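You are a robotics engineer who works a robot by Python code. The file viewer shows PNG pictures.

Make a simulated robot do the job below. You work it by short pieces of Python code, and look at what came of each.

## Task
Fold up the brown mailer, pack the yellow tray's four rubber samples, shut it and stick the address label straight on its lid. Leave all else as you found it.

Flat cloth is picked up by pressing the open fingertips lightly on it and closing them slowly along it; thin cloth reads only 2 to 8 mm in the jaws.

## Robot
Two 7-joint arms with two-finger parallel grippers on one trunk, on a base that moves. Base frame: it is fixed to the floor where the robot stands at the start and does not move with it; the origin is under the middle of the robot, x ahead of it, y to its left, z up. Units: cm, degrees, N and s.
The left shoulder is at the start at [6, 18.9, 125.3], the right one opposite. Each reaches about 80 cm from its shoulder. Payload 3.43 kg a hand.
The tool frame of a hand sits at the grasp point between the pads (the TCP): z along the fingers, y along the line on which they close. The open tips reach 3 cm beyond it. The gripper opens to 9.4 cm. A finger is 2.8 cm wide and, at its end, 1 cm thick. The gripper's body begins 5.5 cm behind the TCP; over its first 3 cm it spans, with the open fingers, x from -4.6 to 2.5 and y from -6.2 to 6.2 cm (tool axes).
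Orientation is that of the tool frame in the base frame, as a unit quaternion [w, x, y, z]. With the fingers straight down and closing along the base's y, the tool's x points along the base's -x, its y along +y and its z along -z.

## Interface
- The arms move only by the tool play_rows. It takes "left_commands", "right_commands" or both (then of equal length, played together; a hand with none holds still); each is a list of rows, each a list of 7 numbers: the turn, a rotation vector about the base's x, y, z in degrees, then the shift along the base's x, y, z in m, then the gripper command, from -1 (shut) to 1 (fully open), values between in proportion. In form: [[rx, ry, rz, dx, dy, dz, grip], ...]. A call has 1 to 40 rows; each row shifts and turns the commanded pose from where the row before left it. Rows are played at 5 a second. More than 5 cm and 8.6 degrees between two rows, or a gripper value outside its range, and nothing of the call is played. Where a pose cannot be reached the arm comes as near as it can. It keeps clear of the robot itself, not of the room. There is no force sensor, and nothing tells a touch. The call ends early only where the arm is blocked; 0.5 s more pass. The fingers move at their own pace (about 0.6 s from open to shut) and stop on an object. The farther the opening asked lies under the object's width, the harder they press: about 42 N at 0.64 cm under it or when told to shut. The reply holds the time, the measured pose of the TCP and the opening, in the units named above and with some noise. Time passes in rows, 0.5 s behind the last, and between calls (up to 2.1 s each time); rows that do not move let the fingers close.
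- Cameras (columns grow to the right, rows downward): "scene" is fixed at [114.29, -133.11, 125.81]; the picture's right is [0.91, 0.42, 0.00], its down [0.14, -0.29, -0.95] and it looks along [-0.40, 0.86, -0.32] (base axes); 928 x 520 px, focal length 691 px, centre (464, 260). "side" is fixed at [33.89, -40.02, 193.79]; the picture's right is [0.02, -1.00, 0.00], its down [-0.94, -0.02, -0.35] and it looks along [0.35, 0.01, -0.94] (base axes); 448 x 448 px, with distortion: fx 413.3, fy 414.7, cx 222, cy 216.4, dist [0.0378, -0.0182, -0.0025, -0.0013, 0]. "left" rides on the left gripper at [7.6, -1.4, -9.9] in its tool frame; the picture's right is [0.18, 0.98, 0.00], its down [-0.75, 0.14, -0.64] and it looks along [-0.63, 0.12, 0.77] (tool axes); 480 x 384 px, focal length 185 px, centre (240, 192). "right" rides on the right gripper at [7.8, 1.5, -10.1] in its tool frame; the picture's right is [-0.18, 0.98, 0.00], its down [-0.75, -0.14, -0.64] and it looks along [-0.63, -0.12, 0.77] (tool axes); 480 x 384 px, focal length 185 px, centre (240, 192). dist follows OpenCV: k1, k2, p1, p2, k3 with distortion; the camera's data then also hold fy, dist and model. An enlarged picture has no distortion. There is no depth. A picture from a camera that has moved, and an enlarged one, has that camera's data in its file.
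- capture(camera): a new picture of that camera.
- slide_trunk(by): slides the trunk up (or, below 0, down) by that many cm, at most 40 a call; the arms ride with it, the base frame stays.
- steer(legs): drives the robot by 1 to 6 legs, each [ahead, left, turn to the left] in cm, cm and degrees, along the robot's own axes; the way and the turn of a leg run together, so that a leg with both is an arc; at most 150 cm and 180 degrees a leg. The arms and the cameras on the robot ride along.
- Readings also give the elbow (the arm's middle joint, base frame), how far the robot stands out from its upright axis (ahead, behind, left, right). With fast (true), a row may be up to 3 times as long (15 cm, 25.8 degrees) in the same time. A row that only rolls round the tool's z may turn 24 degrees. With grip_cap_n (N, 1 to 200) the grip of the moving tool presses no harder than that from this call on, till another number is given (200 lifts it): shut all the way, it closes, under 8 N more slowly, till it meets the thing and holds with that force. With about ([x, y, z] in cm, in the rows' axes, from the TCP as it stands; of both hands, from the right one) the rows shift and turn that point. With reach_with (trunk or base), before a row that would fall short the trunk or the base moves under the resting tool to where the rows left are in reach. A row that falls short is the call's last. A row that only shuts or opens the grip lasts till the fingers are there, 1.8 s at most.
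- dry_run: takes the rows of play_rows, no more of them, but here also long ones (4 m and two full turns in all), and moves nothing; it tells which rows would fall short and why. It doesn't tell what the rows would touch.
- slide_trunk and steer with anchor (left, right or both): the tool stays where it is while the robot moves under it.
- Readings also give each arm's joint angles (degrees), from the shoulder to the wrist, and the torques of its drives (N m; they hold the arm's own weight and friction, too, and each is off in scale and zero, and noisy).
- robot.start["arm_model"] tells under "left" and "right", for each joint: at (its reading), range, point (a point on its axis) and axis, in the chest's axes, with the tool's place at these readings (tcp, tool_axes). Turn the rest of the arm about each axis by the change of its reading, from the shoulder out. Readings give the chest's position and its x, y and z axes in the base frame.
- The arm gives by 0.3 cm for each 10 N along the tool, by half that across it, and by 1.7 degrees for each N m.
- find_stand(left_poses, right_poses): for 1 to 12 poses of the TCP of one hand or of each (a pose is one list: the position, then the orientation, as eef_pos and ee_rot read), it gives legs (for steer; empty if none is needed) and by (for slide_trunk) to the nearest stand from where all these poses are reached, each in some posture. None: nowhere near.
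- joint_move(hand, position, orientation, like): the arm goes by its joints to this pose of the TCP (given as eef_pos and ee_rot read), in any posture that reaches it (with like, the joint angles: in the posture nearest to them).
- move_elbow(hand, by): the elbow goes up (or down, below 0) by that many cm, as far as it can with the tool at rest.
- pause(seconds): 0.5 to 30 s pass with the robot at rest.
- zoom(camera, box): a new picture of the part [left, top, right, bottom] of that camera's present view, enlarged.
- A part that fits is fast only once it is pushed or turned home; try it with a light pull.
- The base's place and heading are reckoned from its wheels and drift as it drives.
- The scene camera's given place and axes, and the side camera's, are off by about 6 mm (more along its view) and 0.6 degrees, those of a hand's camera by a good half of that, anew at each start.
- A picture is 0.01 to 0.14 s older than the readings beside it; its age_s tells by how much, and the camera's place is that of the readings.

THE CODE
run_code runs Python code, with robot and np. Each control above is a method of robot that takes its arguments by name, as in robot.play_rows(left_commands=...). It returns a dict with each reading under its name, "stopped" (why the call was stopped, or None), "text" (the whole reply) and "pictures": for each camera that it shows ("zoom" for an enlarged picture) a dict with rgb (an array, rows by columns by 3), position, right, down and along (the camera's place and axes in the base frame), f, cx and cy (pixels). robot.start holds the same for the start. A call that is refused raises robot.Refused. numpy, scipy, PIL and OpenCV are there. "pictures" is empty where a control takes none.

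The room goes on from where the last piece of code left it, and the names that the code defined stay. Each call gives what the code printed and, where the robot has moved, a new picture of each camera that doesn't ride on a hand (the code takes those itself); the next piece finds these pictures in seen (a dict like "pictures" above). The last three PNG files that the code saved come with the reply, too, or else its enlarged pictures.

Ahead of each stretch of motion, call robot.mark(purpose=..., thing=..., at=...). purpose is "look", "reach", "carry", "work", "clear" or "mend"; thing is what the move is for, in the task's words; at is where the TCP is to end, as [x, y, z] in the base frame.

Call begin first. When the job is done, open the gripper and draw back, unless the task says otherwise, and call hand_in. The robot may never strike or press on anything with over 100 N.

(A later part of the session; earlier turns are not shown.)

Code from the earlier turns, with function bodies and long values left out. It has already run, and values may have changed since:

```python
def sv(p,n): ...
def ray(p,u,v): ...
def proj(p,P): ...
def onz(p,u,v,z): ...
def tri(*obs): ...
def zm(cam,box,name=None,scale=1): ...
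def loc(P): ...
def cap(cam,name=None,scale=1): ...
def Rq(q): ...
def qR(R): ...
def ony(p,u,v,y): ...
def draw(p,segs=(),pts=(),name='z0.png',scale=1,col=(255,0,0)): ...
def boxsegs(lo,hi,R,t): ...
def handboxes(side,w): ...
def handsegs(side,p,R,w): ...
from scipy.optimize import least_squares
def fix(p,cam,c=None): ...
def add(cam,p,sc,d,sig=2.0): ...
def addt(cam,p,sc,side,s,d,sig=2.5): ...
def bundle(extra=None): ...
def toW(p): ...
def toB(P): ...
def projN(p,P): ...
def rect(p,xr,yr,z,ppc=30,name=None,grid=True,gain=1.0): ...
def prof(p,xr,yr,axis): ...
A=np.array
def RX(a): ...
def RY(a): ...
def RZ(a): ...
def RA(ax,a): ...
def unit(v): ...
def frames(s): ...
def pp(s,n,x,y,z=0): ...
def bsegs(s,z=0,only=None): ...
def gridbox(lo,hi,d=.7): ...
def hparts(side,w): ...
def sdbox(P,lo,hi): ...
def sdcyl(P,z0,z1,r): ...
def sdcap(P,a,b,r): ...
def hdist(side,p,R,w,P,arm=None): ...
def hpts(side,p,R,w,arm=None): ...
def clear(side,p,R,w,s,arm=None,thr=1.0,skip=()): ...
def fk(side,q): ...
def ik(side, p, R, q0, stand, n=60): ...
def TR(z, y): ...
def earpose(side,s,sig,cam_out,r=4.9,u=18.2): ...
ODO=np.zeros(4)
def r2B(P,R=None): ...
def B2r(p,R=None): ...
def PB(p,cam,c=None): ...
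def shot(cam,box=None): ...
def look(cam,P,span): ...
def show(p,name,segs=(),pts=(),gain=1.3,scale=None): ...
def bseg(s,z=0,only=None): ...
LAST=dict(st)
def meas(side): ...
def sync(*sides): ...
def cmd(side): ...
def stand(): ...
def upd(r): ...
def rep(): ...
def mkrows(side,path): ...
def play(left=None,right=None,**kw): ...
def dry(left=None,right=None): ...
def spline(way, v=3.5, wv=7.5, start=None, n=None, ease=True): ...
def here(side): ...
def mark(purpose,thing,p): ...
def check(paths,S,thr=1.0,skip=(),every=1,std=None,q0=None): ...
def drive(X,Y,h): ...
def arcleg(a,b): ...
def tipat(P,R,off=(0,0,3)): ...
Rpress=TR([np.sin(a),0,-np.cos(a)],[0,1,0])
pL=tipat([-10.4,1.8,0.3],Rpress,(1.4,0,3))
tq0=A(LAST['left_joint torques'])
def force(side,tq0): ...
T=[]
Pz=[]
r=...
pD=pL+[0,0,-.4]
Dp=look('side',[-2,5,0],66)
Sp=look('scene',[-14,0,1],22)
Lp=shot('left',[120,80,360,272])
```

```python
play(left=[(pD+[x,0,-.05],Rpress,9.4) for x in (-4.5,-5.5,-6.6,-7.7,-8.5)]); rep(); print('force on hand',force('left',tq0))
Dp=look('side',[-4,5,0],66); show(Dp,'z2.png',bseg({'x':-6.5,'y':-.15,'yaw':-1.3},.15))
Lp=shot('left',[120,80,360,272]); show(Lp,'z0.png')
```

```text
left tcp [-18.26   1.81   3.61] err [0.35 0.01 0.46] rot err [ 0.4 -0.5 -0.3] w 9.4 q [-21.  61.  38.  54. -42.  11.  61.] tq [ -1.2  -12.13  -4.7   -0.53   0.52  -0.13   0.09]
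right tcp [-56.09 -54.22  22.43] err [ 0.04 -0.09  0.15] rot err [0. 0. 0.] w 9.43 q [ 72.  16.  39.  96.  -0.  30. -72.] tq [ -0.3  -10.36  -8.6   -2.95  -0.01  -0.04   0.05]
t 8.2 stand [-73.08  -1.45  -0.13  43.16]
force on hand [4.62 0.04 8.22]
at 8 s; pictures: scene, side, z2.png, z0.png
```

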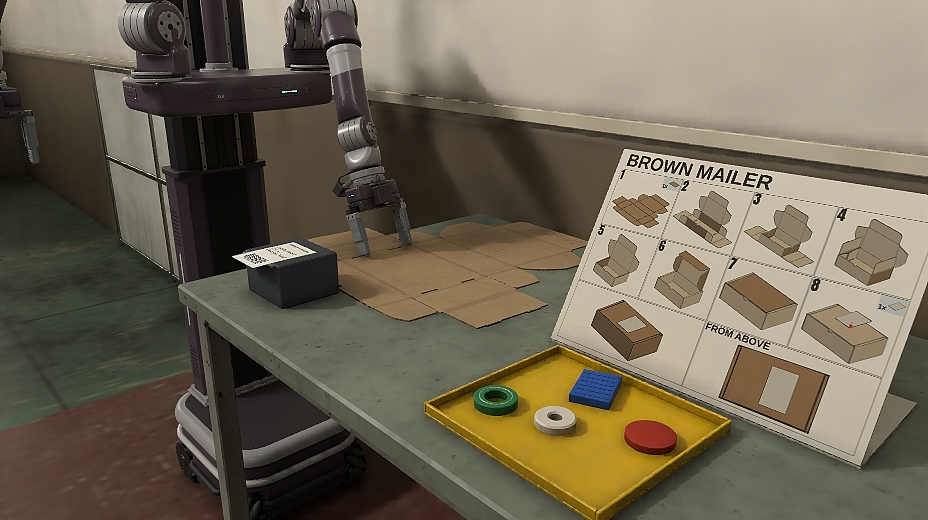

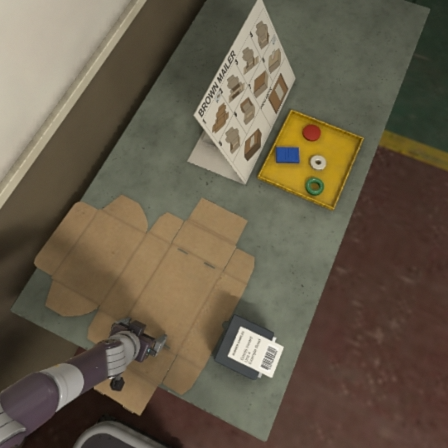

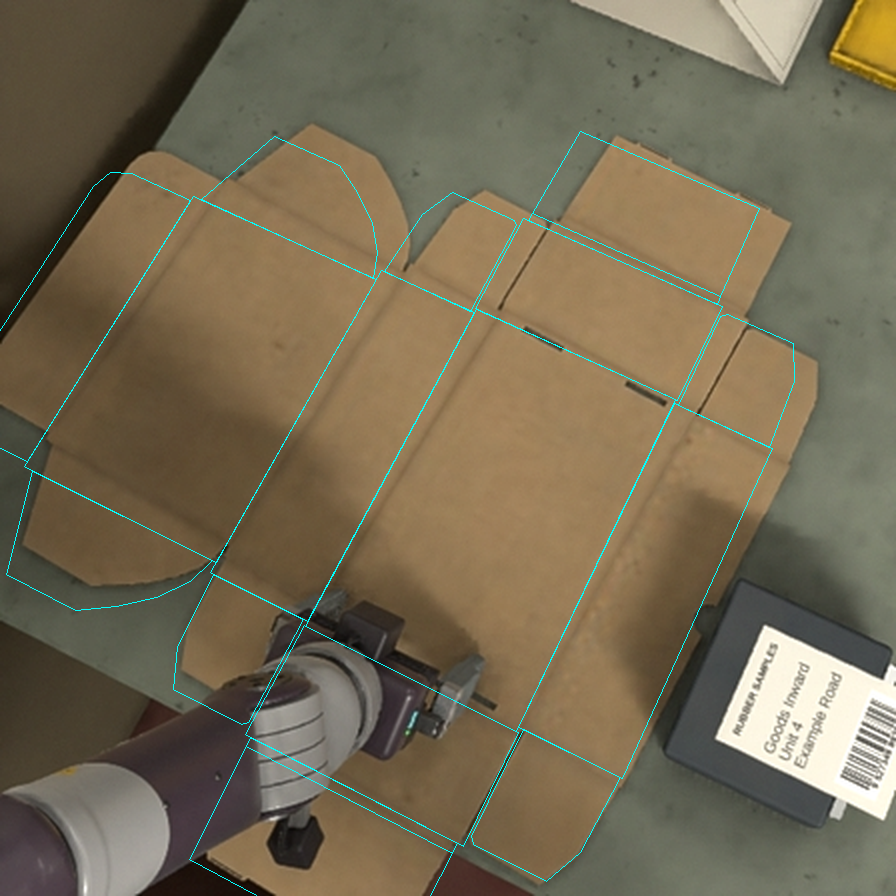

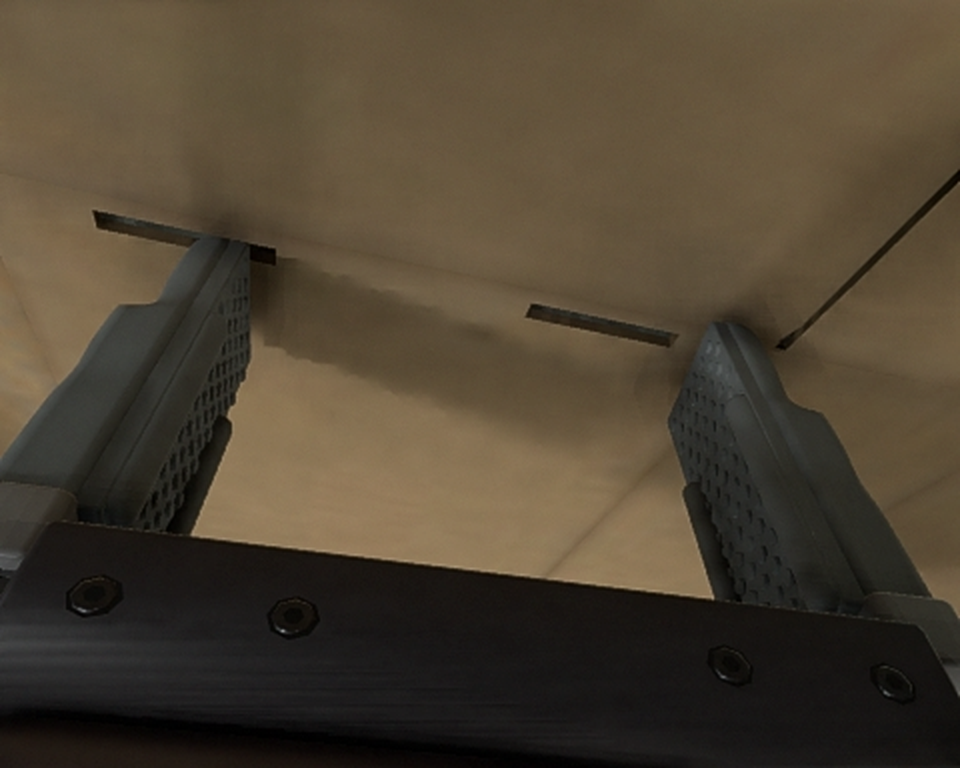

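```python
def fitbox(S0,obs,keys,prior=None,quiet=False):
    # obs: list of (pic,scale,{(panel,x,y[,z]):(u,v)})
    def mk(x): s=dict(S0); s.update(dict(zip(keys,map(float,x)))); return s
    def res(x):
        s=mk(x); F=frames(s); r=[]
        for p,sc,d in obs:
            for k,(u,v) in d.items():
                R,t=F[k[0]]; P=R@A([k[1],k[2],k[3] if len(k)>3 else .15])+t
                r+=list((proj(p,P)-A([u,v])/sc)*np.linalg.norm(P-p['position'])/p['f'])
        for k,(m,sd) in (prior or {}).items(): r.append(.1*(s[k]-m)/sd)
        return A(r)
    o=least_squares(res,[S0.get(k,0) for k in keys],loss='soft_l1',f_scale=.15)
    if not quiet: print({k:round(float(v),2) for k,v in zip(keys,o.x)},'res',o.fun.round(2))
    return mk(o.x)
S=fitbox({'x':-6},[(Dp,2,{('base',11.9,4.32):(543,339),('base',11.9,-4.32):(646,393),('iR',28.6,7.55):(616,135),('iR',28.6,-7.55):(791,225),('dR',18.3,28.7):(312,123),('dL',-18.3,28.7):(24,546),('eFR',19.95,-14.12):(817,364)})],['x','y','yaw'])
print('slots by hand cam',onz(Lp,185/2,237/2,.3),onz(Lp,602/2,325/2,.3),'by side',pp(S,'base',-11.9,-4.32),pp(S,'base',-11.9,4.32))
p,R=meas('left')
for sy in (-1,1): e=p+R@[1.4,sy*5.2,3]; print(e, RZ(-S['yaw'])@(e-[S['x'],S['y'],0]))
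print('front edge near dispenser',pp(S,'front',0,-15.85),pp(S,'front',2,-15.85))
```

```text
{'x': -6.1, 'y': -1.05, 'yaw': -4.78} res [-0.01  0.02 -0.    0.07  0.05  0.09  0.02 -0.1   0.03  0.1  -0.12 -0.05  0.02 -0.17]
slots by hand cam [-18.69  -4.13   0.3 ] [-18.05   4.37   0.3 ] by side [-18.32  -4.36   0.15] [-17.6    4.25   0.15]
[-18.55  -3.36   0.28] [-12.21  -3.34   0.28]
[-18.49   7.04   0.34] [-13.02   7.02   0.34]
front edge near dispenser [ -7.42 -16.84   0.15] [ -5.43 -17.01   0.15]
at 8 s; pictures: none, as the robot has not moved
```

```python
pc,Rc=cmd('left'); e0=pc+Rc@[1.4,-5.2,3]
def dragpose(e,yaw,w):
    R=RZ(yaw)@Rpress; return (A(e)-R@[1.4,-(w/2+.5),3],R,w)
path=[dragpose(e0+[0,-.1,0],-2.6,8.6),dragpose(e0+[-.05,-.3,0],-5,7.3),dragpose(e0+[-.1,-.4,0],-5.4,7.0),dragpose(e0+[-.1,-.4,0],-5.4,7.0)]
for t in (.1,.28,.48,.68,.87,1): path.append(dragpose(e0+A([-.1,-.4,0])+t*A([-6.9,.15,0]),-5.4+5.9*t,7.0))
check({'left':path},S,thr=-1); dry(left=path)
play(left=path); rep(); print('force on hand',force('left',tq0))
Dp=look('side',[-10,5,0],66); show(Dp,'z2.png',bseg({'x':-13.1},.15))
Lp=shot('left'); show(Lp,'z0.png',bseg({'x':-13.1},.15))
```

```text
n 10 end q {'left': [-27.0, 43.0, 68.0, 44.0, -55.0, 11.0, 81.0]}
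dry: every row is in reach
left tcp [-25.22   0.33   3.38] err [ 0.43 -0.02  0.23] rot err [ 0.4 -0.6 -0.1] w 7.07 q [-26.  42.  70.  42. -54.  12.  79.] tq [-0.64 -9.36 -2.94 -0.19  0.53 -0.54 -0.02]
right tcp [-56.09 -54.22  22.43] err [ 0.04 -0.09  0.15] rot err [0. 0. 0.] w 9.43 q [ 72.  16.  39.  96.  -0.  30. -72.] tq [  0.19 -10.44  -8.49  -2.9   -0.01  -0.08  -0.02]
t 10.6 stand [-73.15  -1.44  -0.13  43.1 ]
force on hand [-0.05  0.4  19.72]
at 11 s; pictures: scene, side, z2.png, z0.png
```

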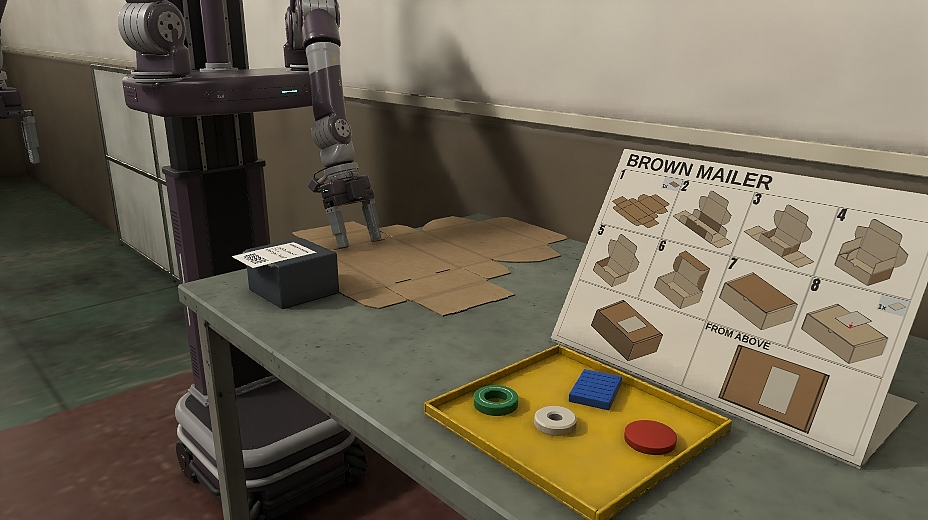

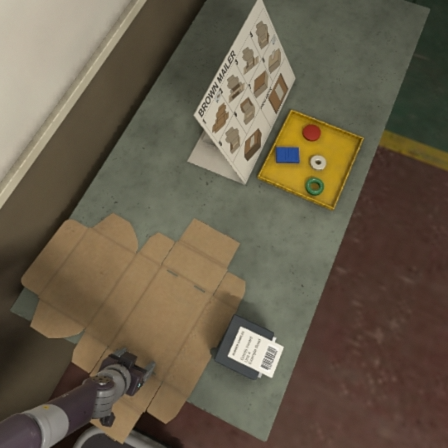

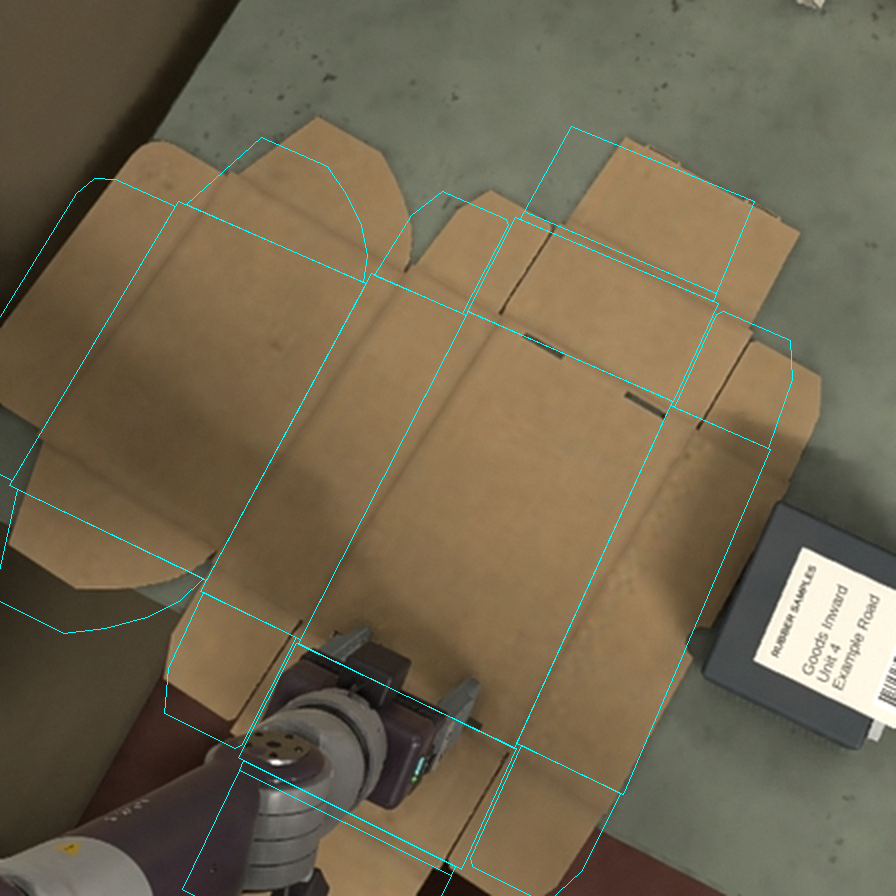

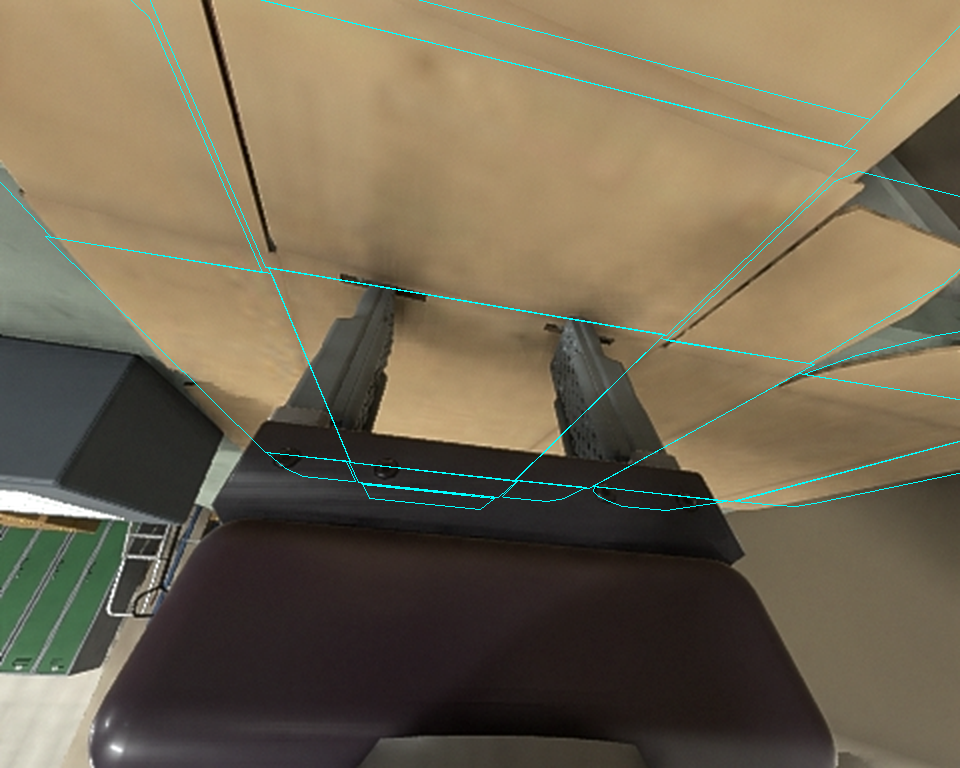

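```python
S=fitbox({'x':-13},[(Dp,2,{('base',11.9,4.32):(544,346),('base',11.9,-4.32):(645,404),('iR',28.6,7.55):(626,137),('iR',28.6,-7.55):(801,235),('dR',18.3,28.7):(317,117),('dL',-18.3,28.7):(11,544),('eFR',19.95,-14.12):(821,379),('eBL',-19.95,14.12):(163,679)})],['x','y','yaw'])
print('label corners',onz(Dp,754/2,661/2,7.45),onz(Dp,804/2,547/2,7.45))
print('front edge',[pp(S,'front',x,-15.85) for x in (0,5,10)], 'ear tips',pp(S,'eFL',-19.95,-12),pp(S,'eBL',-19.95,12))
print('hand cam',onz(Lp,383/2,287/2,.3),pp(S,'base',-11.9,-4.32),onz(Lp,579/2,335/2,.3),pp(S,'base',-11.9,4.32))
Sp=look('scene',[-12,-16,2],24); show(Sp,'z1.png',bseg(S,.15)+boxsegs([-16.8,-28.6,0],[-4.9,-17.6,7.5],np.eye(3),np.zeros(3)))
Sp2=look('scene',[-27,0,2],36); show(Sp2,'z2.png',bseg(S,.15))
```

```text
{'x': -12.95, 'y': -0.88, 'yaw': -6.45} res [-0.05  0.01  0.07  0.15  0.02  0.06 -0.04 -0.12  0.13  0.   -0.19  0.03  0.04 -0.11 -0.01 -0.02]
label corners [-14.63 -20.4    7.45] [ -6.95 -20.59   7.45]
front edge [array([-14.73, -16.63,   0.15]), array([ -9.77, -17.19,   0.15]), array([ -4.8 , -17.75,   0.15])] ear tips [-34.13 -10.56   0.15] [-31.43  13.29   0.15]
hand cam [-25.66  -3.89   0.3 ] [-25.26  -3.83   0.15] [-24.72   4.61   0.3 ] [-24.29   4.75   0.15]
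at 11 s; pictures: z1.png, z2.png
```

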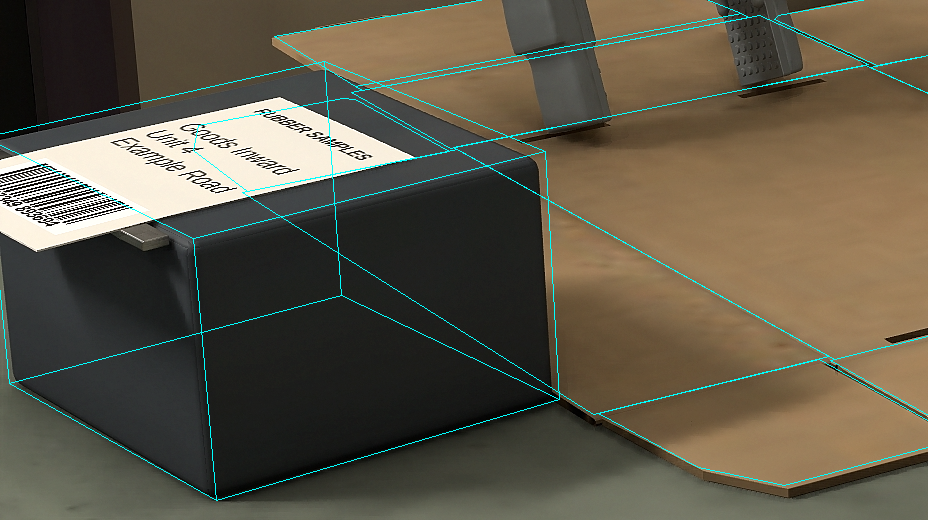

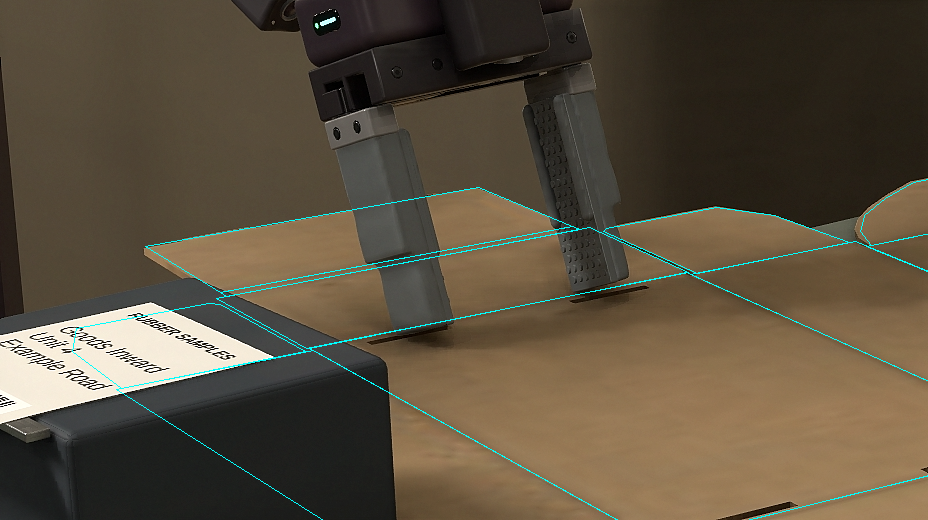

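```python
ODO[:]=[0.25,0,0,0]
def fkB(side,q,std=None):
    std=std or stand(); P,R,pts,_=fk(side,q); C=RZ(std[2]); return C@P+A([std[0],std[1],std[3]]),C@R
def jway(side,qa,qb,w0,w1,n=12):
    return [(*fkB(side,qa+(qb-qa)*t),w0+(w1-w0)*t) for t in np.linspace(0,1,n+1)]
SIG={'left':35,'right':35}
G={s:earpose(s,S,SIG[s],False) for s in SIG}
qn={s:A(LAST[s+'_joint angles']) for s in SIG}
way={}
for s in SIG:
    p,R=G[s]; pre=p-5.5*R[:,2]; hi=p-8*R[:,2]+[0,0,(9 if s=='left' else 5)]
    qb,e,_=ik(s,hi,R,A([15,55,65,60,-55,-90,80.]),stand()); print(s,qb.round(),e)
    if s=='left':
        p0,R0,w0=here(s); up=p0+[0,0,4]; qa,e,_=ik(s,up,R0,qn[s],stand()); way[s]=[here(s)]+jway(s,qa,qb,w0,4.0)+[(pre,R,4.0)]
    else: way[s]=[here(s)]+jway(s,qn[s],qb,9.4,4.0)[1:]+[(pre,R,4.0)]
    print(A([w[0] for w in way[s]]).round(1).tolist())
PL={s:spline(way[s],v=4,wv=8) for s in SIG}; print({s:len(PL[s]) for s in PL}); n=max(map(len,PL.values())); PL={s:spline(way[s],v=4,wv=8,n=n) for s in SIG}
check(PL,S,thr=1.5); r=dry(**PL)
```

```text
left [ 49.  66.  67.  58. -90. -90.  79.] 0.0022765184250038467
[[-25.4, 0.4, 3.1], [-25.4, 0.4, 7.1], [-24.6, 2.9, 5.4], [-24.3, 5.3, 3.9], [-24.5, 7.6, 2.7], [-25.2, 9.6, 1.8], [-26.2, 11.4, 1.3], [-27.4, 13.0, 1.2], [-28.8, 14.4, 1.6], [-30.4, 15.6, 2.3], [-31.9, 16.8, 3.5], [-33.6, 18.0, 5.1], [-35.3, 19.3, 7.0], [-37.1, 20.7, 9.2], [-35.2, 19.1, 0.2]]
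right [  39.   77.   79.   50.  -69. -100.   66.] 0.003789481766818808
[[-55.9, -54.1, 22.3], [-54.0, -56.1, 18.8], [-51.4, -57.2, 15.1], [-48.2, -57.2, 11.7], [-44.8, -56.0, 8.5], [-41.4, -53.4, 5.6], [-38.5, -49.5, 3.3], [-36.2, -44.6, 1.6], [-35.0, -38.8, 0.6], [-34.9, -32.7, 0.5], [-35.9, -26.7, 1.3], [-38.2, -21.2, 2.9], [-41.3, -16.6, 5.1], [-39.1, -15.4, 0.2]]
{'left': 17, 'right': 22}
0 [('left', {'base:f-': 1.2, 'oL:f+': 1.2, 'table': 1.5})]
2 [('left', {'base:f+': 1.3, 'oL:f+': 1.3})]
3 [('left', {'base:f+': -0.4, 'back:f+': -0.3, 'eBL:f+': -0.3, 'oL:f+': -0.4, 'table': -0.2})]
4 [('left', {'base:f-': 0.2, 'back:f+': -0.5, 'eBL:f+': -0.6, 'oL:f-': 0.4, 'table': -1.7})]
5 [('left', {'base:f-': -0.1, 'back:f+': -0.3, 'eBL:f+': -0.6, 'oL:f-': -0.1, 'table': -2.2})]
6 [('left', {'base:f-': 0.0, 'back:f+': 0.8, 'eBL:g+': -0.9, 'oL:f-': -0.2, 'table': -2.5})]
7 [('left', {'base:f-': 0.4, 'back:f-': 0.5, 'eBL:g+': -0.9, 'oL:f-': -0.1, 'table': -2.7})]
8 [('left', {'back:f-': 1.2, 'eBL:g+': -0.5, 'oL:f-': 0.2, 'table': -1.9})]
9 [('left', {'eBL:g+': 0.1, 'oL:f-': 1.2, 'table': -0.9})]
10 [('left', {'eBL:f+': 0.4, 'table': 0.1})]
11 [('left', {'eBL:f+': 0.4, 'table': 1.0})]
12 [('left', {'eBL:f+': 0.0})]
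13 [('left', {'eBL:f+': 0.8})]
n 22 end q {'left': [43.0, 94.0, 47.0, 48.0, -84.0, -91.0, 81.0], 'right': [27.0, 89.0, 80.0, 26.0, -56.0, -99.0, 77.0]}
dry: every row is in reach
at 11 s; pictures: scene, side
```

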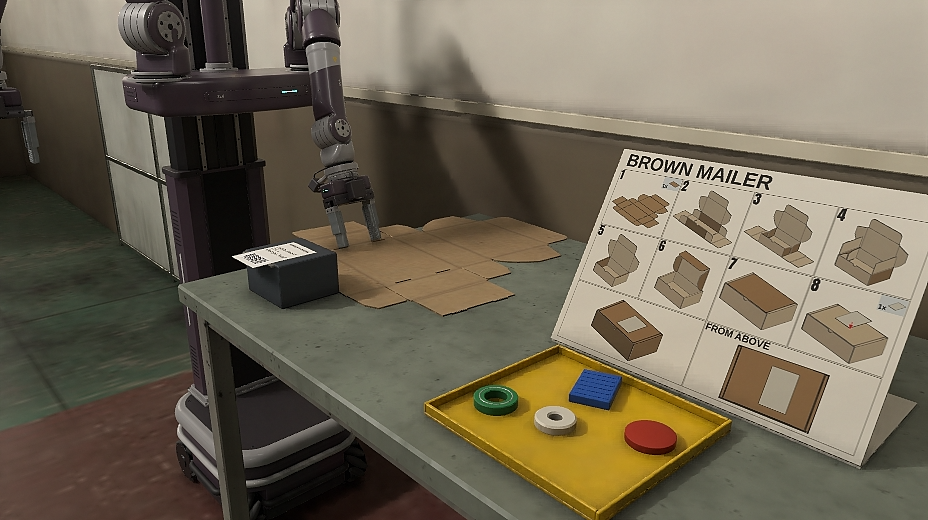

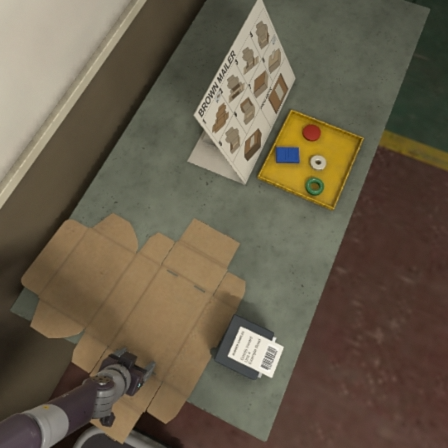

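```python
SIG={'left':29,'right':35}
G={s:earpose(s,S,SIG[s],False) for s in SIG}
way={}
for s in SIG:
    p,R=G[s]; pre=p-5.5*R[:,2]; hi=p-6.5*R[:,2]+[0,0,(5 if s=='left' else 3)]
    qb,e,_=ik(s,hi,R,A([15,55,65,60,-55,-90,80.]),stand()); print(s,qb.round(),e)
    if s=='left':
        p0,R0,w0=here(s); up=p0+[0,0,3]; qa,e,_=ik(s,up,R0,qn[s],stand()); J=jway(s,qa,qb,w0,4.0)
        zs=np.interp(np.linspace(0,1,13),[0,.15,.5,.85,1],[up[2],8.3,9,7,hi[2]])
        way[s]=[here(s)]+[(np.r_[(up+(hi-up)*t)[:2]*.5+j[0][:2]*.5,z],j[1],j[2]) for j,z,t in zip(J,zs,np.linspace(0,1,13))]+[(pre,R,4.0)]
    else:
        p0=here(s)[0]; J=jway(s,qn[s],qb,9.4,4.0)
        way[s]=[(np.r_[j[0][:2],(p0+(hi-p0)*t)[2]],j[1],j[2]) for j,t in zip(J,np.linspace(0,1,13))]+[(pre,R,4.0)]; way[s][0]=here(s)
PL={s:spline(way[s],v=4,wv=8) for s in SIG}; print({s:len(PL[s]) for s in PL}); n=max(map(len,PL.values())); PL={s:spline(way[s],v=4,wv=8,n=n) for s in SIG}
check(PL,S,thr=1.5); r=dry(**PL)
q=qn['left']; o=[]
for p,R,w in PL['left']: q,e,arm=ik('left',p,R,q,stand()); o.append(round(arm[:,1].max()+5.5,1))
print('max Y of the left arm',o)
```

```text
left [ 44.  75.  69.  49. -80. -92.  77.] 0.0043669394513770375
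right [  31.   81.   81.   40.  -61. -101.   71.] 0.004262755950669075
{'left': 16, 'right': 21}
0 [('left', {'base:f-': 1.1, 'oL:f+': 1.1, 'table': 1.4})]
n 21 end q {'left': [41.0, 91.0, 59.0, 41.0, -77.0, -92.0, 80.0], 'right': [27.0, 89.0, 80.0, 26.0, -56.0, -99.0, 77.0]}
dry: right hand would fall short: row 12, 13, 14, 15, 16, 17, 18, 19, 20 (row 12: joint 3, 6 at its end (1 is at the shoulder); short by 1.0 cm and 2.0 degrees; another posture of the arm reaches the last pose; with reach_with the robot looks for a place from which the rows are in reach)
max Y of the left arm [np.float64(23.2), np.float64(23.2), np.float64(23.2), np.float64(23.2), np.float64(23.2), np.float64(23.2), np.float64(23.2), np.float64(25.3), np.float64(27.4), np.float64(29.5), np.float64(31.5), np.float64(33.3), np.float64(35.0), np.float64(36.5), np.float64(37.8), np.float64(38.8), np.float64(39.6), np.float64(40.1), np.float64(39.9), np.float64(38.8), np.float64(38.1)]
at 11 s; pictures: scene, side
```

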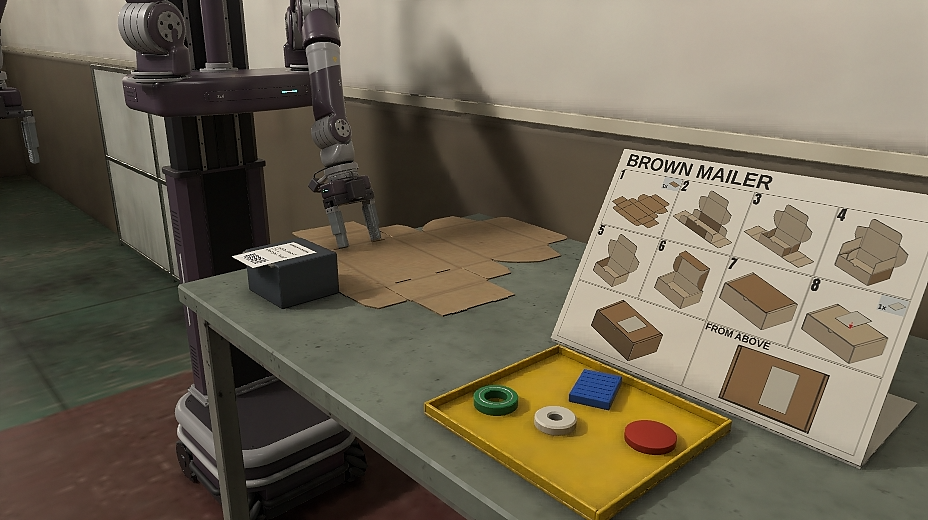

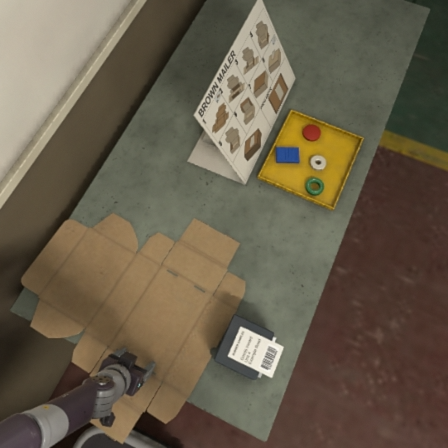

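```python
s='right'; p,R=G[s]; pre=p-5.5*R[:,2]; hi=p-6.5*R[:,2]+[0,0,3]
qb,e,_=ik(s,hi,R,A([15,55,65,60,-55,-90,80.]),stand()); qa=qn[s]
J=[]
for t in np.linspace(0,1,15):
    q=qa+(qb-qa)*t; u=np.clip((t-.38)/.62,0,1); q[4]=qb[4]*u**1.3; q[0]=qa[0]+(qb[0]-8-qa[0])*min(1,t/.65)+8*np.clip((t-.65)/.35,0,1)
    P,Rr=fkB(s,q); p0=here(s)[0]; P[2]=(p0+(hi-p0)*t)[2]; J.append((P,Rr,9.4+(4-9.4)*t))
way[s]=[here(s)]+J[1:]+[(pre,R,4.0)]; print(A([w[0] for w in way[s]]).round(1).tolist())
PL={s:spline(way[s],v=4,wv=8) for s in SIG}; n=max(map(len,PL.values())); PL={s:spline(way[s],v=4,wv=8,n=n) for s in SIG}
check(PL,S,thr=2.5); r=dry(**PL)
```

```text
[[-55.9, -54.1, 22.3], [-51.7, -55.2, 20.9], [-47.5, -55.5, 19.5], [-43.3, -54.9, 18.2], [-39.4, -53.6, 16.8], [-35.8, -51.4, 15.4], [-32.6, -48.3, 14.1], [-29.7, -43.9, 12.7], [-27.6, -38.2, 11.3], [-26.7, -31.6, 10.0], [-28.1, -28.7, 8.6], [-30.2, -25.7, 7.2], [-32.9, -22.3, 5.9], [-36.2, -18.9, 4.5], [-40.0, -15.8, 3.1], [-39.1, -15.4, 0.2]]
0 [('left', {'base:f-': 1.0, 'oL:f+': 1.0, 'table': 1.3})]
15 [('right', {'table': 2.2})]
16 [('right', {'table': 2.3})]
n 23 end q {'left': [41.0, 91.0, 59.0, 40.0, -77.0, -92.0, 80.0], 'right': [27.0, 89.0, 80.0, 26.0, -56.0, -99.0, 77.0]}
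dry: every row is in reach
at 11 s; pictures: scene, side
```

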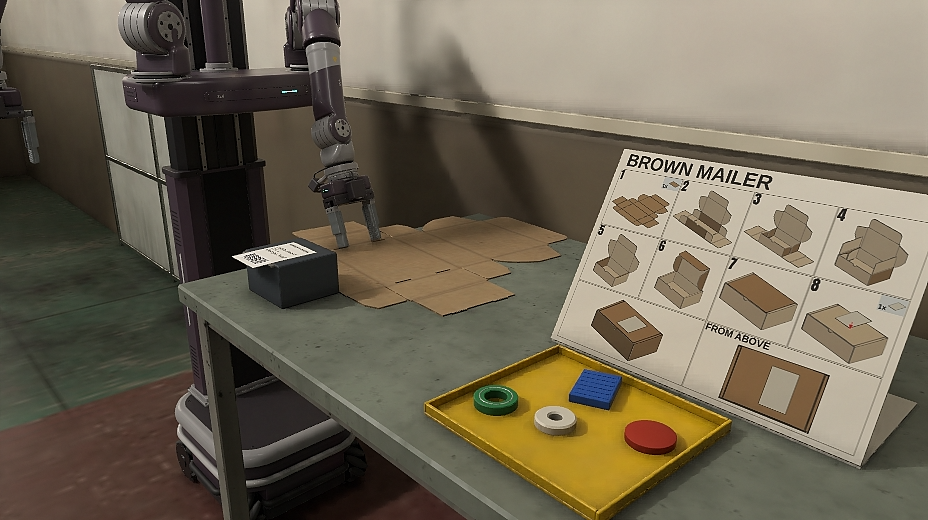

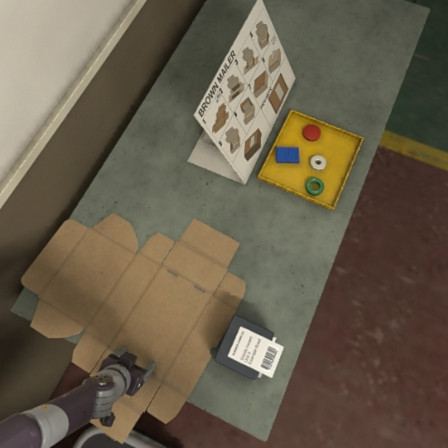

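```python
mark('reach','brown mailer',PL['left'][-1][0]); play(**PL); rep()
Lp=shot('left'); Rp=shot('right'); show(Lp,'z0.png',bseg(S,0)); show(Rp,'z1.png',bseg(S,0))
Dp=look('side',[-25,0,0],56); show(Dp,'z2.png',bseg(S,.15))
```

```text
left tcp [-35.66  18.6    0.13] err [ 0.03  0.13 -0.02] rot err [-0.2 -0.2  0. ] w 4.01 q [ 42.  90.  62.  38. -77. -92.  81.] tq [ -0.69 -10.46  -1.18  -0.42   0.04  -1.59  -0.16]
right tcp [-38.97 -15.22   0.39] err [0.12 0.14 0.24] rot err [0.1 0.  0.1] w 4.0 q [  27.   90.   73.   38.  -58. -101.   73.] tq [-0.11 -7.87  0.51  0.75 -0.45 -1.27  0.04]
t 16.9 stand [-72.86  -1.24  -0.13  43.04]
at 17 s; pictures: scene, side, z0.png, z1.png, z2.png
```

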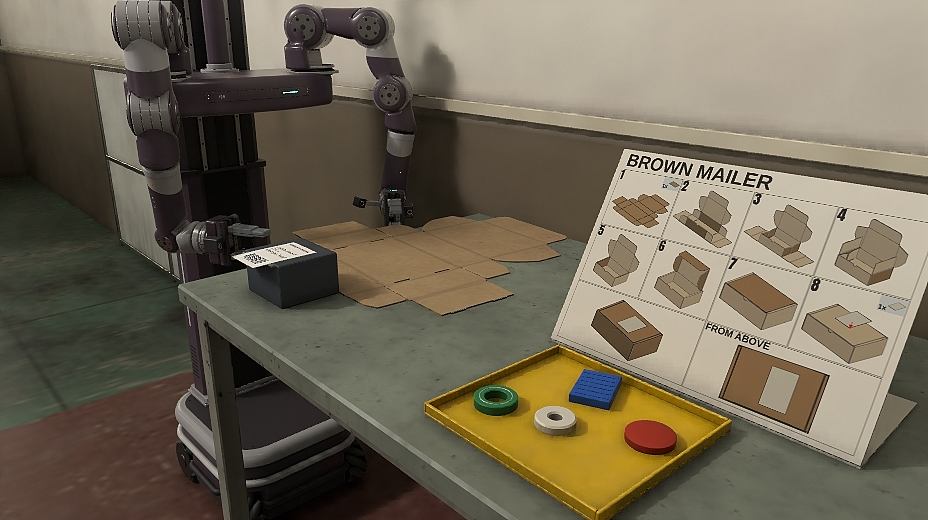

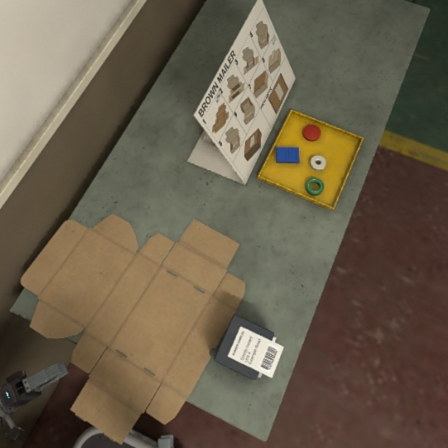

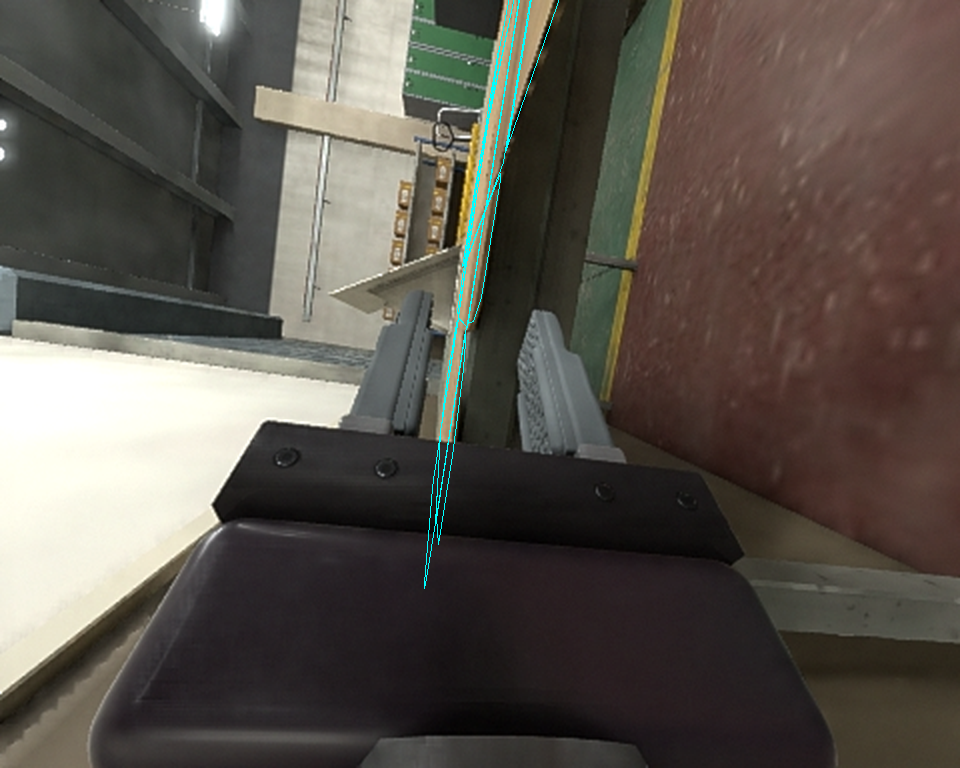

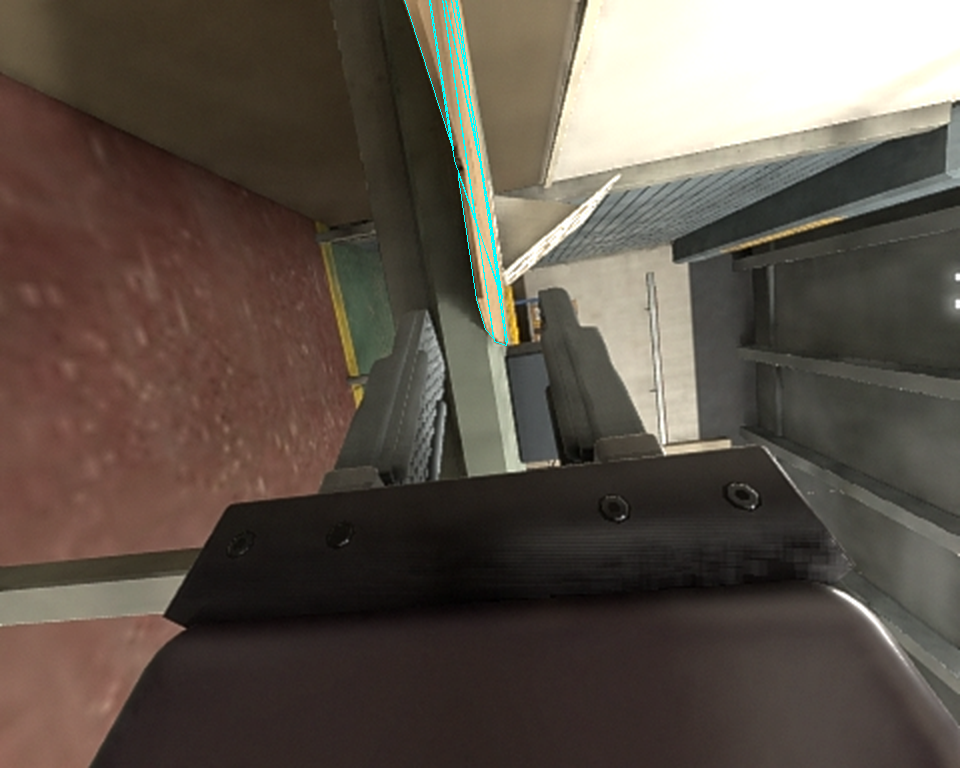

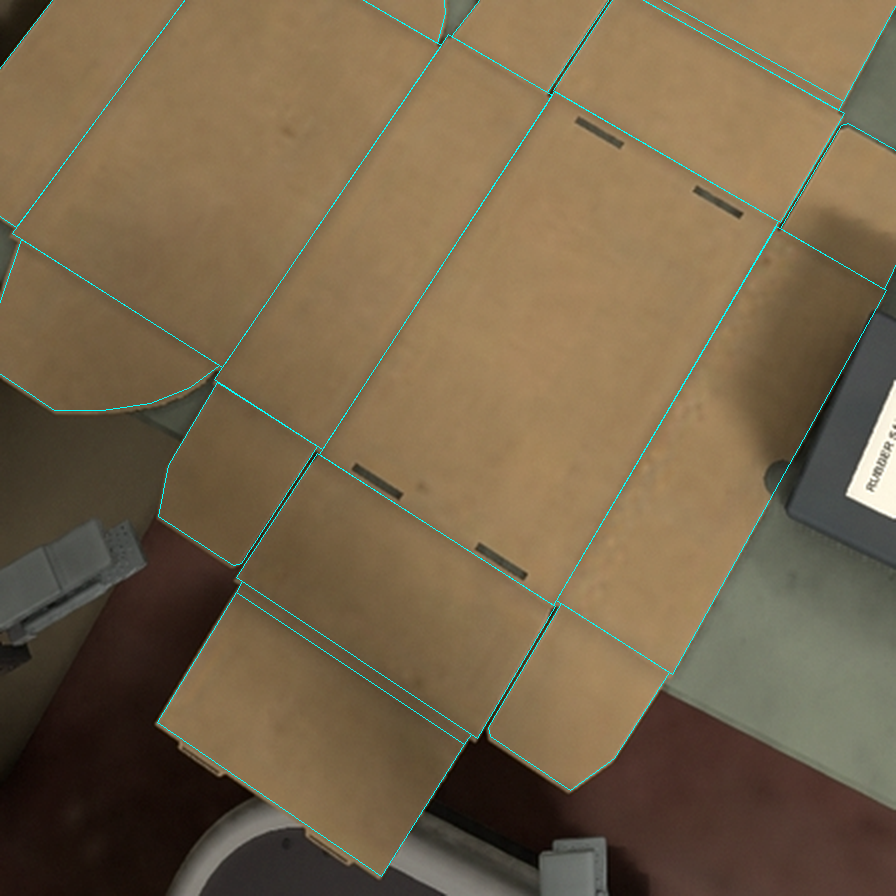

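```python
sync()
for s,sy,uv in (('left',1,[(131,521),(146,565)]),('right',-1,[(605,838)])):
    p,R=meas(s); low=1 if R[2,1]<0 else -1
    print(s,[ (proj(Dp,p+R@[sx*1.37,low*2.05,2.97])*2).round() for sx in(1,-1)],uv)
S=fitbox(S,[(Dp,2,{('base',11.9,4.32):(599,132),('base',11.9,-4.32):(718,202),('base',-11.9,4.32):(377,482),('base',-11.9,-4.32):(501,561)})],['x','y','yaw'])
def lerpS(a,b,t): return {k:a.get(k,0)+(b.get(k,0)-a.get(k,0))*t for k in set(a)|set(b)}
def sm(t): t=np.clip(t,0,1); return t*t*(3-2*t)
UU={'left':18.5,'right':18.2}
def ep(side,s,w=0): return (*earpose(side,s,SIG[side],False,u=UU[side]),w)
S0_=dict(S); SA={'x':-13.3,'y':0,'yaw':0}
seq=[]
N=24
for i in range(1,N+1):
    t=i/N; s=lerpS(S0_,SA,sm(t/.35)); u=np.interp(t,[0,.12,.9,1],[0,.04,.95,1]); s['back']=125*u; s['front']=50*sm(t/.7); s['z']=.1*sm(t/.4); seq.append(s)
for i in range(1,9):
    s=dict(seq[N-1]); s['back']=125-35*sm(i/8); s['front']=50+30*sm(i/8); seq.append(s)
PP={s:[ep(s,x) for x in seq] for s in SIG}
AP={s:spline([here(s),ep(s,S,4.0)],v=2.5) for s in SIG}
q=check(AP,S,thr=1.0)
check({s:[(p,R,.3) for p,R,w in PP[s]] for s in PP},seq,thr=.8,skip=('eBL','eFL'),q0=q)
dry(**{s:AP[s]+PP[s] for s in SIG})
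```

```text
left [array([141., 563.]), array([123., 520.])] [(131, 521), (146, 565)]
right [array([553., 836.]), array([603., 831.])] [(605, 838)]
{'x': -13.12, 'y': -0.79, 'yaw': -6.47} res [-0.01  0.01  0.   -0.01 -0.01 -0.03  0.01  0.03]
3 [('left', {'table': 1.0})]
n 4 end q {'left': [27.0, 89.0, 65.0, 30.0, -63.0, -92.0, 86.0], 'right': [9.0, 88.0, 79.0, 23.0, -39.0, -98.0, 84.0]}
n 32 end q {'left': [-32.0, 52.0, 65.0, 85.0, 28.0, -80.0, 12.0], 'right': [-27.0, 49.0, 63.0, 89.0, 17.0, -75.0, 19.0]}
dry: every row is in reach
at 17 s; pictures: scene, side
```

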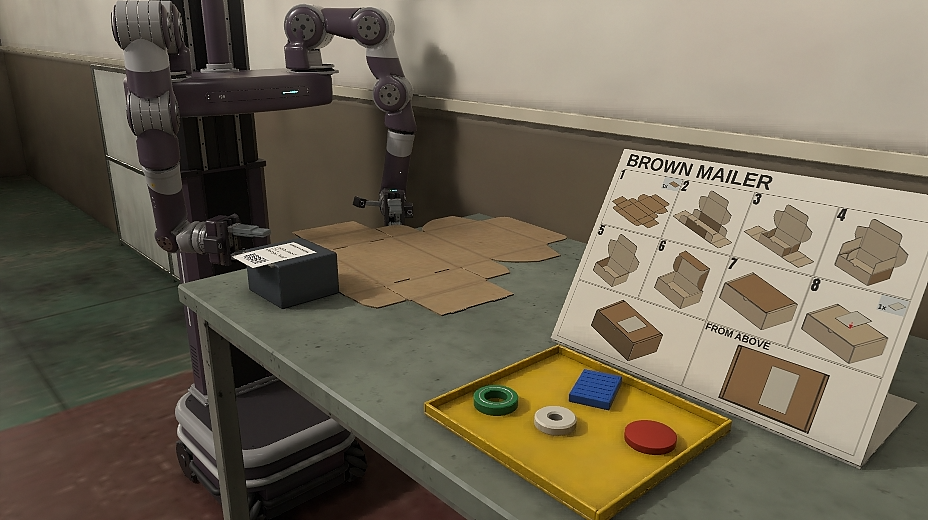

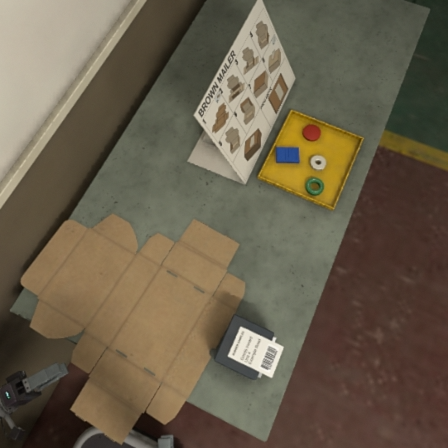

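```python
ODO[:]=[0.15,-0.25,0,0]
AP={s:spline([here(s),ep(s,S,4.0),],v=2.5) for s in SIG}
for s in AP: p,R,w=AP[s][-1]; AP[s][-1]=(p,R,2.0)
mark('reach','brown mailer',AP['left'][-1][0]); play(**AP); rep()
def fseg(side,col=(255,0,0)):
    p,R=meas(side); w=LAST[side+'_gripper_width']; H=hparts(side,w)
    return [(a,b,col) for k in('f+','f-') for a,b in boxsegs(A(H[k][0]),A(H[k][1]),R,p)]
D1=look('side',[-31,12,0],18); show(D1,'z0.png',bseg(S,.15)+fseg('left'))
D2=look('side',[-33,-11,0],18); show(D2,'z1.png',bseg(S,.15)+fseg('right'))
Sp2=look('scene',[-32,0,2],36); show(Sp2,'z2.png',bseg(S,.15)+fseg('left')+fseg('right'))
```

```text
left tcp [-31.67  15.35   0.04] err [-0.01 -0.05 -0.11] rot err [-0.1 -0.1  0. ] w 2.0 q [ 28.  91.  59.  37. -64. -93.  84.] tq [ -0.49 -11.7   -2.08  -1.12   0.13  -1.57  -0.1 ]
right tcp [-34.61 -12.7    0.28] err [-0.18 -0.06  0.13] rot err [ 0.3 -0.  -0.3] w 2.03 q [   8.   89.   69.   38.  -38. -103.   81.] tq [ 0.06 -9.03 -0.65  0.09 -0.3  -1.3   0.02]
t 18.5 stand [-72.92  -1.48  -0.13  43.04]
at 19 s; pictures: scene, side, z0.png, z1.png, z2.png
```

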